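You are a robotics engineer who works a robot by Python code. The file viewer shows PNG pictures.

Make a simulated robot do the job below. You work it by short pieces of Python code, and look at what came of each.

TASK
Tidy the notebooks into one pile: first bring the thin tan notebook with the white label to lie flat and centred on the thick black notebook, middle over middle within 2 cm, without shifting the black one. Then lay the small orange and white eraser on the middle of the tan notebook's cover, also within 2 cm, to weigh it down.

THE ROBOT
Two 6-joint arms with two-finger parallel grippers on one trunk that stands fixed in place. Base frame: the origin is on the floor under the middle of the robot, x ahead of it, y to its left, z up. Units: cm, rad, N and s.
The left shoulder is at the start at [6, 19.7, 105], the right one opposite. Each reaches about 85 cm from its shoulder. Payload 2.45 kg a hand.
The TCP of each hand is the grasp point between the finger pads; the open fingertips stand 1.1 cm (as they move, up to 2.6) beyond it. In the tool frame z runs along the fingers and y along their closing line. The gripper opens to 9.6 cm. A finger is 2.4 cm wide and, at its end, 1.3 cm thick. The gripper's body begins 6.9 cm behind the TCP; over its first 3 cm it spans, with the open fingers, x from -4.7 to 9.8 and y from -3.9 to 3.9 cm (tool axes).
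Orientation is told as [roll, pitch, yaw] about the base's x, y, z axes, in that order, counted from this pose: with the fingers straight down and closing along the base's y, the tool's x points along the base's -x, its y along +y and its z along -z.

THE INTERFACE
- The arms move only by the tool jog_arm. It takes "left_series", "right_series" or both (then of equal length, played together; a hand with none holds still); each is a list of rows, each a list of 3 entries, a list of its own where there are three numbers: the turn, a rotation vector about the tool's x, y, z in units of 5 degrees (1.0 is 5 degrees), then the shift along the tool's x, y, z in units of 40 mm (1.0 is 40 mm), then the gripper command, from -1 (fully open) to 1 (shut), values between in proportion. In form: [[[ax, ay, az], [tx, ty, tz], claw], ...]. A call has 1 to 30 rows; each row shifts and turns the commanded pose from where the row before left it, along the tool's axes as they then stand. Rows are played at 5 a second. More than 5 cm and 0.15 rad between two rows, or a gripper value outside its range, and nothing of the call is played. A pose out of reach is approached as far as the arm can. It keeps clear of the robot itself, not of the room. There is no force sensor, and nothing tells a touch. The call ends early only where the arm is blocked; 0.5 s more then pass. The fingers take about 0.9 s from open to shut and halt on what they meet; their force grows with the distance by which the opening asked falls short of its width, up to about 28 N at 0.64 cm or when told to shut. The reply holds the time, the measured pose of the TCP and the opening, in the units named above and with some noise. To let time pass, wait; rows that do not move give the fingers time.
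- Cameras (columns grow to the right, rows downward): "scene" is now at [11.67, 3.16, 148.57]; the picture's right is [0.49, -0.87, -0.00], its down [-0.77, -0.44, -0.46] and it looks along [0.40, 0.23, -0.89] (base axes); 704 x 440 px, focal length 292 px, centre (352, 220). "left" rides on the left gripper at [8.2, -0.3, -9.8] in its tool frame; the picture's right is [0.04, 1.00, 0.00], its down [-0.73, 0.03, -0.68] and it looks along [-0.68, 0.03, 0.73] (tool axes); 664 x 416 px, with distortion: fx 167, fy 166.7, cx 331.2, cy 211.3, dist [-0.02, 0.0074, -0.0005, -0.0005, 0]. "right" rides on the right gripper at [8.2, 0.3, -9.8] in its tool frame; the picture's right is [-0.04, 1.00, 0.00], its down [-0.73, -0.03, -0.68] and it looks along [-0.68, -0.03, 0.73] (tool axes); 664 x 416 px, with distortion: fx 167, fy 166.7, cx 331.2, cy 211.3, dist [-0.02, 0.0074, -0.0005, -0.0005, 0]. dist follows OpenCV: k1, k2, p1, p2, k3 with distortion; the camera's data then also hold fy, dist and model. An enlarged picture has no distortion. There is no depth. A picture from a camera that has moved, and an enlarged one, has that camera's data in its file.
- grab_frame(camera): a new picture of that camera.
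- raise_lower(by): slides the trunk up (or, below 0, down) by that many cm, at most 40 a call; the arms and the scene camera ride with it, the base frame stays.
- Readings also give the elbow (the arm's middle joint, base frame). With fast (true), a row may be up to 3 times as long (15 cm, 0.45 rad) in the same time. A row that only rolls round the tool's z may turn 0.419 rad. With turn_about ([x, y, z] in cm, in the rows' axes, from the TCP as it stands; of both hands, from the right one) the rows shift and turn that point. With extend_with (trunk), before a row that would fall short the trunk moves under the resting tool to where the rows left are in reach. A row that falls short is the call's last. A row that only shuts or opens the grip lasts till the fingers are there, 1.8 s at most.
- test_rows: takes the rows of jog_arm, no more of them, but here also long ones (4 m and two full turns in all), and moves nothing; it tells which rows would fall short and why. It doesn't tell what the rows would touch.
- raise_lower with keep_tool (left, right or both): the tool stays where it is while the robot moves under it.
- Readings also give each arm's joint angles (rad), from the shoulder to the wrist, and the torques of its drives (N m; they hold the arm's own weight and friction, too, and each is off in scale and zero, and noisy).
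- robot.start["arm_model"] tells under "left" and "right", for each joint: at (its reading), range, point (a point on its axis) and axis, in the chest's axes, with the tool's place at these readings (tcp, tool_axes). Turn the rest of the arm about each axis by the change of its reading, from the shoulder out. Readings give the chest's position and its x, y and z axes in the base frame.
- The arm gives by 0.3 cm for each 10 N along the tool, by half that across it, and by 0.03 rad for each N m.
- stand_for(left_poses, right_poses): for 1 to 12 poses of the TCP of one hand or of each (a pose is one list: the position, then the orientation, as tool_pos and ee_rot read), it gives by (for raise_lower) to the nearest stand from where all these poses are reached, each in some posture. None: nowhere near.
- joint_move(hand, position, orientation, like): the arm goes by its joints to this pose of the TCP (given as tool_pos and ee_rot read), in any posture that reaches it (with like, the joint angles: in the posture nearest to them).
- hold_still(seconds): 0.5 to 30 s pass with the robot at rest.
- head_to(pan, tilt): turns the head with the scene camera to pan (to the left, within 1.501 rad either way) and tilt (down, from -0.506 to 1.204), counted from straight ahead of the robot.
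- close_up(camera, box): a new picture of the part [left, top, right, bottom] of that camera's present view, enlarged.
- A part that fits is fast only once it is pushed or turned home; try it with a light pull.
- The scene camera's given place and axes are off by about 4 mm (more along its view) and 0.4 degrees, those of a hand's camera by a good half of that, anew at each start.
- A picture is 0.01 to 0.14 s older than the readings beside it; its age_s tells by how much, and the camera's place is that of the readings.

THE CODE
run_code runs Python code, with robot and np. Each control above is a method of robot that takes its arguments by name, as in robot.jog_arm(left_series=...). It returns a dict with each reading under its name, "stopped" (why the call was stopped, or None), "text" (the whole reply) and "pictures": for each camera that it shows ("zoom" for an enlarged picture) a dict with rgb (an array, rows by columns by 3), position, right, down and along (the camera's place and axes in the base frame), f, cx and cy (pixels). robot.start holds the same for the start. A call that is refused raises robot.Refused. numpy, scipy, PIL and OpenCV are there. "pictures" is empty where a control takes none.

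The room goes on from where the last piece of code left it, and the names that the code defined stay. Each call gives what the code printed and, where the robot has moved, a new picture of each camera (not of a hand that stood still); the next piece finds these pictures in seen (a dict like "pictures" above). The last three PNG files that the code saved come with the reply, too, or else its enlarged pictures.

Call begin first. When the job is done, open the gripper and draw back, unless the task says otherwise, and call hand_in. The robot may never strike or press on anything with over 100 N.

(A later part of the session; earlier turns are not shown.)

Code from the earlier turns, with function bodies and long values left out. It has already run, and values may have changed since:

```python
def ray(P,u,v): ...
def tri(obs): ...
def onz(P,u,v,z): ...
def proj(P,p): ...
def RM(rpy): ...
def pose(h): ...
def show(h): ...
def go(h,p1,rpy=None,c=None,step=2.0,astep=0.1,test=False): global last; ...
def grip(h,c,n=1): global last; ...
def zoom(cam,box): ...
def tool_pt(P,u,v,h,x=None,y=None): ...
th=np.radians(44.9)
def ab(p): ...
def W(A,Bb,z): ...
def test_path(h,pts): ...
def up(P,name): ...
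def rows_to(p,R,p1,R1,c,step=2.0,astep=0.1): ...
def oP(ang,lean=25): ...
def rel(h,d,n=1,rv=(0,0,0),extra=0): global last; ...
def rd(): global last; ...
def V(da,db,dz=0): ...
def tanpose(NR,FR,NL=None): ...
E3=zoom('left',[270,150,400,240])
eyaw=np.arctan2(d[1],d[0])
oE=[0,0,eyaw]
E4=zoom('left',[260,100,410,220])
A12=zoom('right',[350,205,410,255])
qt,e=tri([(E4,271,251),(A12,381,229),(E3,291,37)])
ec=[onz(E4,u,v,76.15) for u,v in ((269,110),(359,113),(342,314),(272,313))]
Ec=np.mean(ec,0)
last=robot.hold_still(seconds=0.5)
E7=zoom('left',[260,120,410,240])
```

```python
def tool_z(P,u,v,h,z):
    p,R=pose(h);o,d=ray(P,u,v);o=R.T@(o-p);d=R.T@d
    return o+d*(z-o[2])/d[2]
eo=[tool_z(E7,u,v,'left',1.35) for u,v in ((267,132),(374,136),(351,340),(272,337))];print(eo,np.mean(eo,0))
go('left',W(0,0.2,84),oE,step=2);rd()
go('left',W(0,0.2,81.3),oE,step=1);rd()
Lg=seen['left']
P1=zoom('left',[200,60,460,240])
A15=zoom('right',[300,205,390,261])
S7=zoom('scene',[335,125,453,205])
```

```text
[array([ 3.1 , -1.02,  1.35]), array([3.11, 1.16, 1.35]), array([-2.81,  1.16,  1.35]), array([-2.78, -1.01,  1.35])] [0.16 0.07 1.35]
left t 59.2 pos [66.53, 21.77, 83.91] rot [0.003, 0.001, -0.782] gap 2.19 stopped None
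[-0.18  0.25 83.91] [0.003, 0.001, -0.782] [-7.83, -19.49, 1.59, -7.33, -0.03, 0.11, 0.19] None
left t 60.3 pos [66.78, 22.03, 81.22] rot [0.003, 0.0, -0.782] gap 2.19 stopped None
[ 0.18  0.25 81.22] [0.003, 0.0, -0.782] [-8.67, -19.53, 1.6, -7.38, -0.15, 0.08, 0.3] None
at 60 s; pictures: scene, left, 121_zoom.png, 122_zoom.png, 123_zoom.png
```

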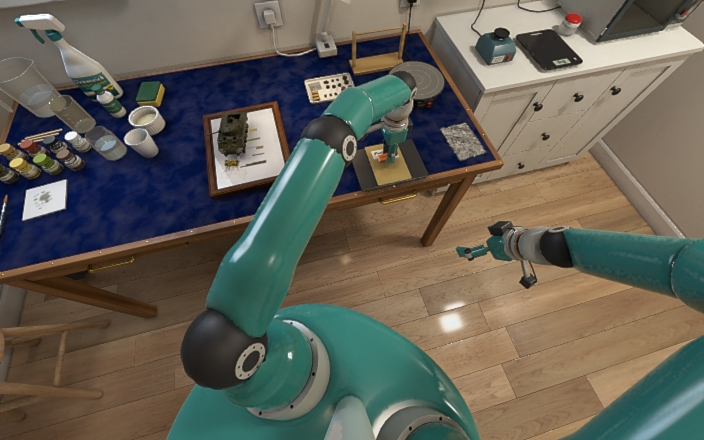

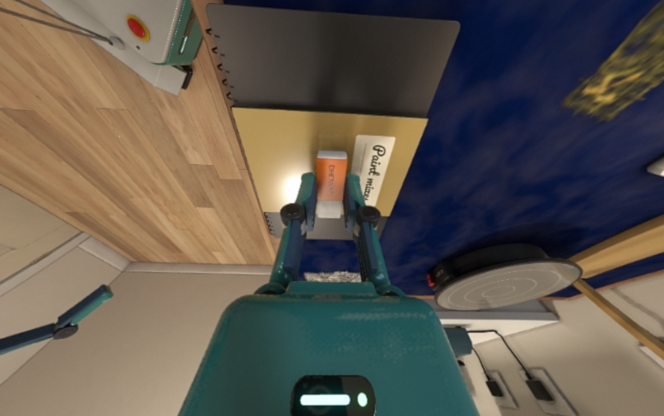

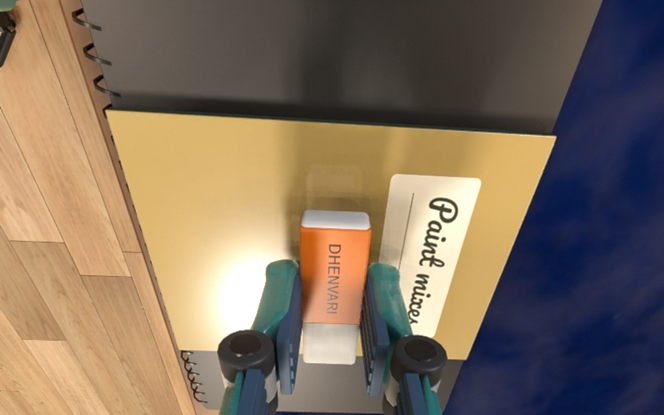

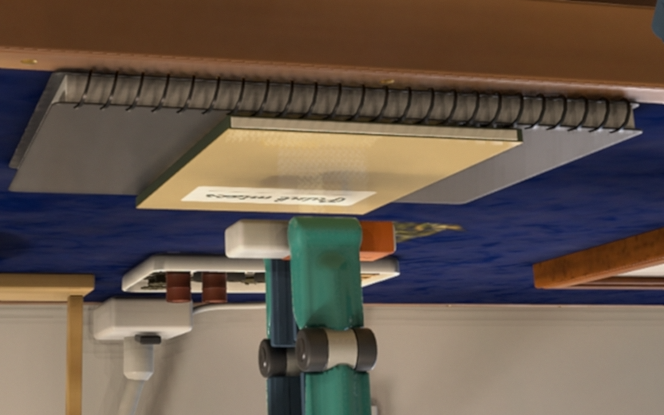

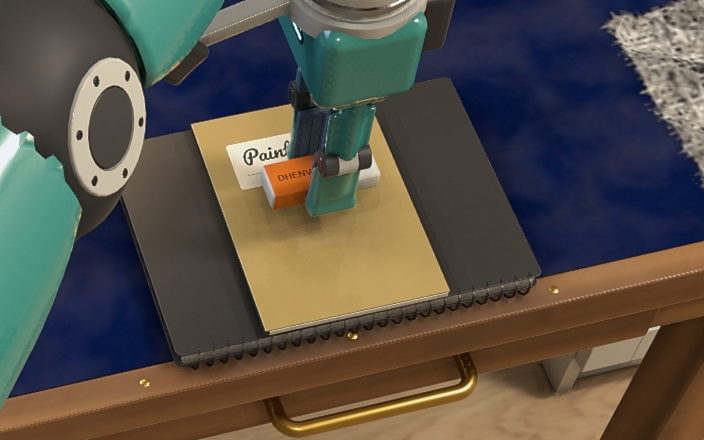

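```python
tc=[onz(P1,u,v,77.0) for u,v in ((105,110),(555,137),(467,360),(178,350))];Tc=np.mean(tc,0);print([ab(x) for x in tc],ab(Tc))
p,R=pose('left');ecur=p+R@np.mean(eo,0);d=Tc-ecur;print('offset',d)
rel('left',[d[0],d[1],79.85-p[2]],n=4,extra=1);rd()
for i in range(7):
    rel('left',[0,0,-0.09]);p=rd()
    if last['left_joint torques'][1]>-18.5 or p[2]<79.4:break
P2=zoom('left',[260,120,410,240])
A16=zoom('right',[310,210,370,248])
```

```text
[array([-7.23,  5.58, 77.  ]), array([ 7.43,  5.46, 77.  ]), array([ 7.43, -4.93, 77.  ]), array([-7.36, -4.87, 77.  ])] [ 0.07  0.31 77.  ]
offset [-0.07 -0.21 -2.87]
[ 0.08  0.06 80.02] [0.001, 0.0, -0.782] [-8.61, -19.67, 1.55, -7.4, -0.17, 0.07, 0.3] None
[-0.03 -0.1  79.76] [0.003, 0.0, -0.782] [-8.7, -19.14, 1.5, -7.39, -0.17, 0.09, 0.3] None
[ 0.   -0.18 79.75] [0.003, 0.0, -0.782] [-8.35, -19.27, 1.54, -7.8, -0.11, 0.18, 0.23] None
[-0.01 -0.17 79.74] [0.003, 0.0, -0.782] [-8.59, -19.55, 1.59, -7.36, -0.13, 0.11, 0.27] None
[-0.09 -0.05 79.64] [0.003, 0.0, -0.782] [-8.7, -19.23, 1.69, -7.34, -0.2, 0.09, 0.32] None
[ 0.05  0.01 79.45] [0.003, 0.0, -0.782] [-8.07, -18.48, 1.65, -7.71, -0.05, 0.28, 0.19] None
at 63 s; pictures: scene, left, 131_zoom.png, 132_zoom.png
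```

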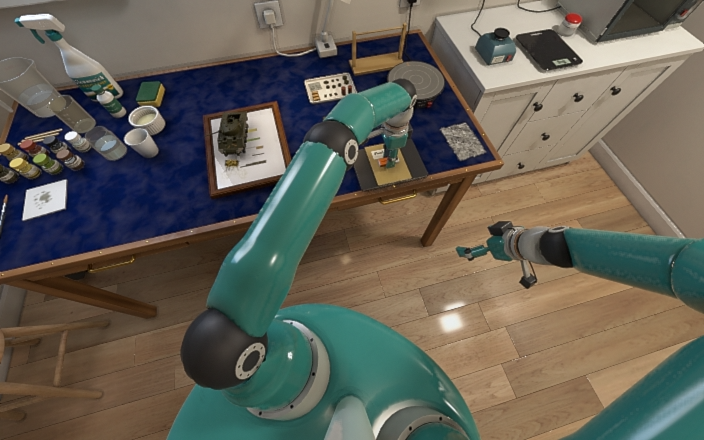

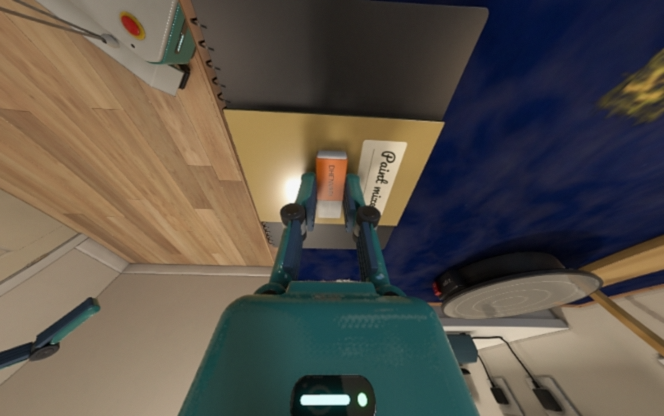

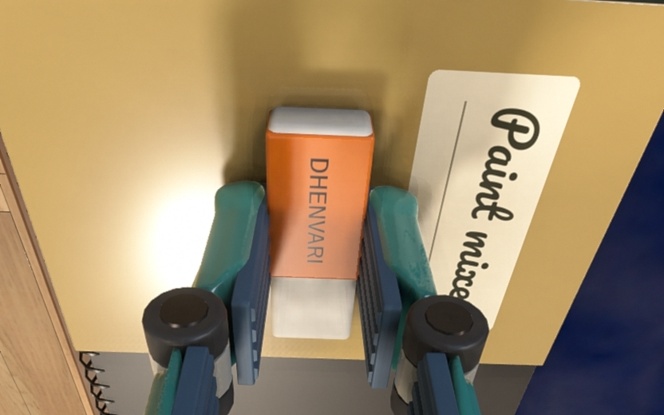

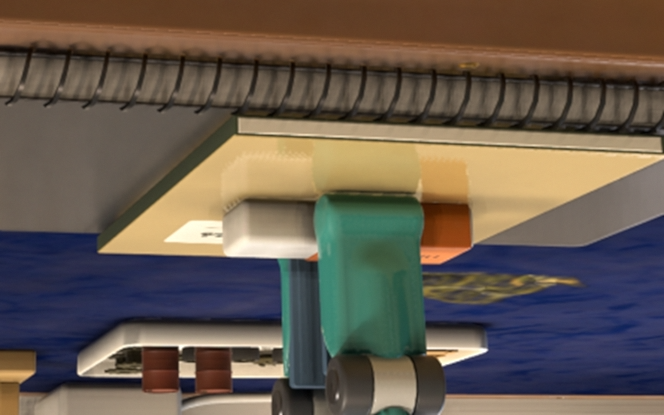

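```python
grip('left',0.45,n=3);grip('left',0.28,n=3);rd()
rel('left',[0,0,2.5],n=4);rd()
rel('left',[0,0,6],n=3);rd()
go('left',W(-3,12,98),[0,np.radians(-10),th-np.pi/2],c=-1,step=3)
last=robot.hold_still(seconds=2)
F1=zoom('scene',[335,125,453,205])
F2=zoom('left',[270,90,430,210])
F3=zoom('right',[300,205,390,261])
```

```text
left t 64.6 pos [66.85, 21.81, 79.43] rot [0.001, 0.0, -0.782] gap 2.66 stopped None
left t 65.6 pos [66.83, 21.76, 79.42] rot [0.001, 0.0, -0.782] gap 3.44 stopped None
[ 0.03  0.03 79.42] [0.001, 0.0, -0.782] [-8.59, -19.01, 1.48, -7.61, -0.1, 0.17, 0.24] None
[-0.08 -0.02 81.95] [0.001, 0.0, -0.782] [-9.15, -18.29, 1.61, -7.64, -0.12, 0.1, 0.31] None
[ 0.01 -0.16 88.07] [0.0, 0.001, -0.783] [-9.01, -19.52, 1.62, -7.71, -0.12, 0.16, 0.3] None
left t 69.6 pos [56.04, 28.31, 97.77] rot [0.0, -0.179, -0.791] gap 9.54 stopped None
at 72 s; pictures: scene, left, 140_zoom.png, 141_zoom.png, 142_zoom.png
```

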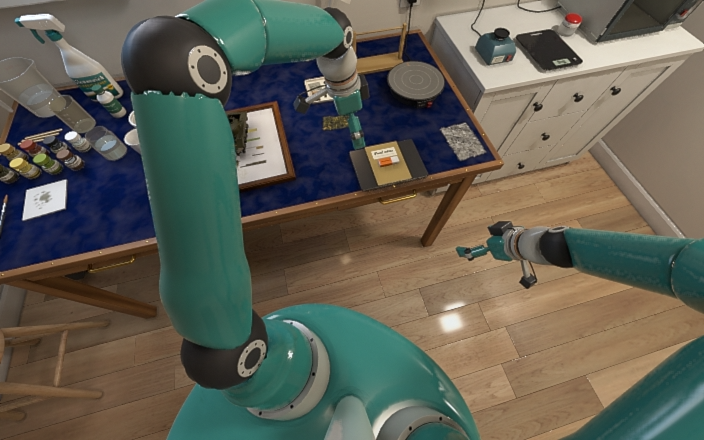

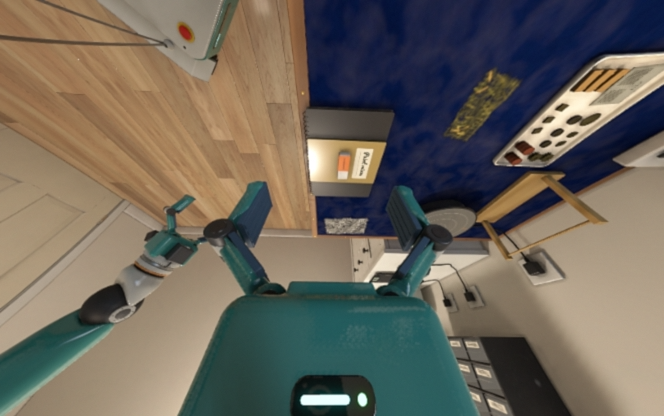

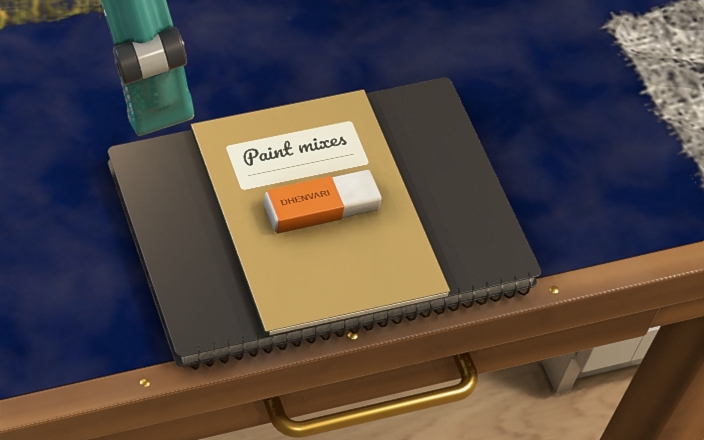

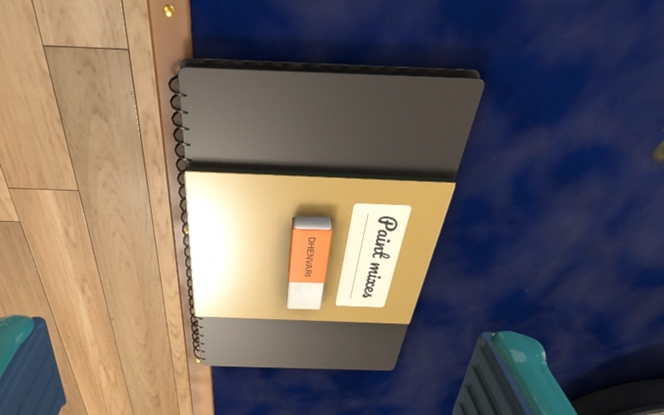

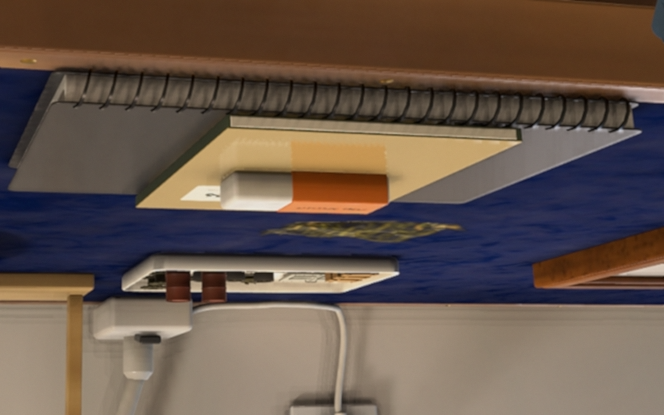

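```python
for nm,P,bl,tn,er in (('left',F2,((179,67),(485,78),(394,371),(204,365)),((184,171),(456,183),(409,324),(196,317)),((292,228),(332,230),(320,310),(286,309))),
                      ('scene',F1,((107,146),(451,76),(542,274),(176,357)),((192,125),(364,89),(450,292),(268,331)),((263,189),(371,169),(383,201),(273,222)))):
    print(nm,'black',ab(np.mean([onz(P,*x,76.55) for x in bl],0)),'tan',ab(np.mean([onz(P,*x,77.0) for x in tn],0)),'eraser',ab(np.mean([onz(P,*x,78.15) for x in er],0)))
go('left',[44.6,39.2,104.6],[0,0,0],c=-1,step=3)
last=robot.hold_still(seconds=2)
F4=zoom('scene',[300,115,460,215])
```

```text
left black [ 0.23  0.14 76.55] tan [ 0.12  0.29 77.  ] eraser [-0.13  0.08 78.15]
scene black [-0.12 -0.05 76.55] tan [-0.17  0.16 77.  ] eraser [-0.4   0.07 78.15]
left t 74.0 pos [44.79, 39.14, 104.71] rot [0.001, 0.002, 0.003] gap 9.54 stopped None
at 76 s; pictures: scene, left, 146_zoom.png
```

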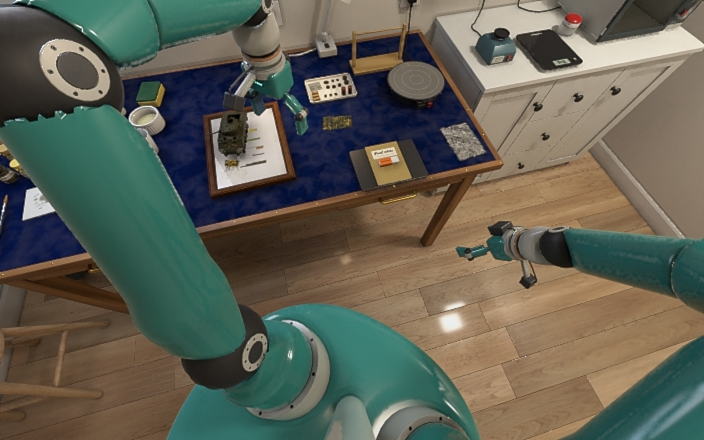

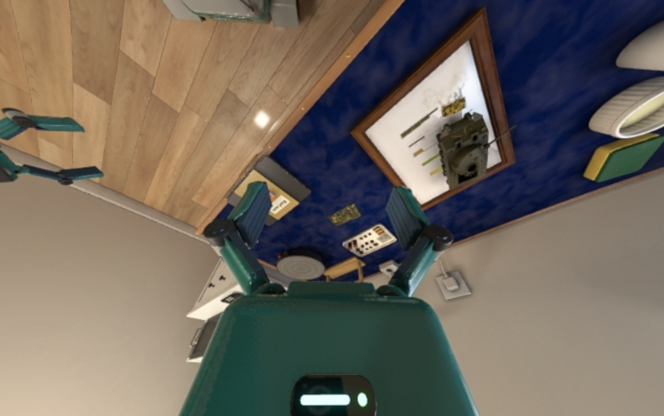

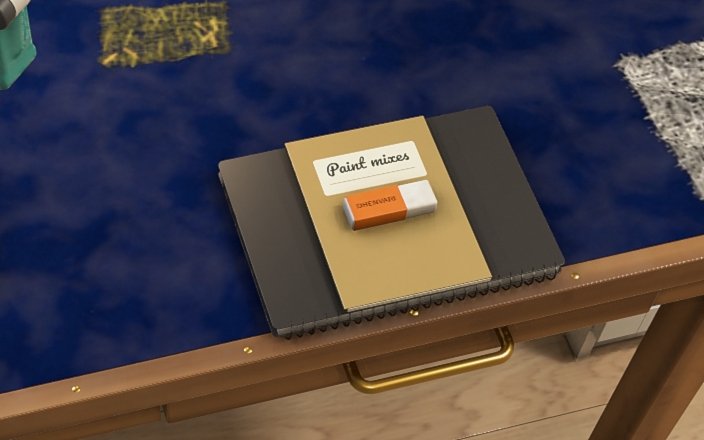

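Request:
hand_in()

```text
Handed in.
```

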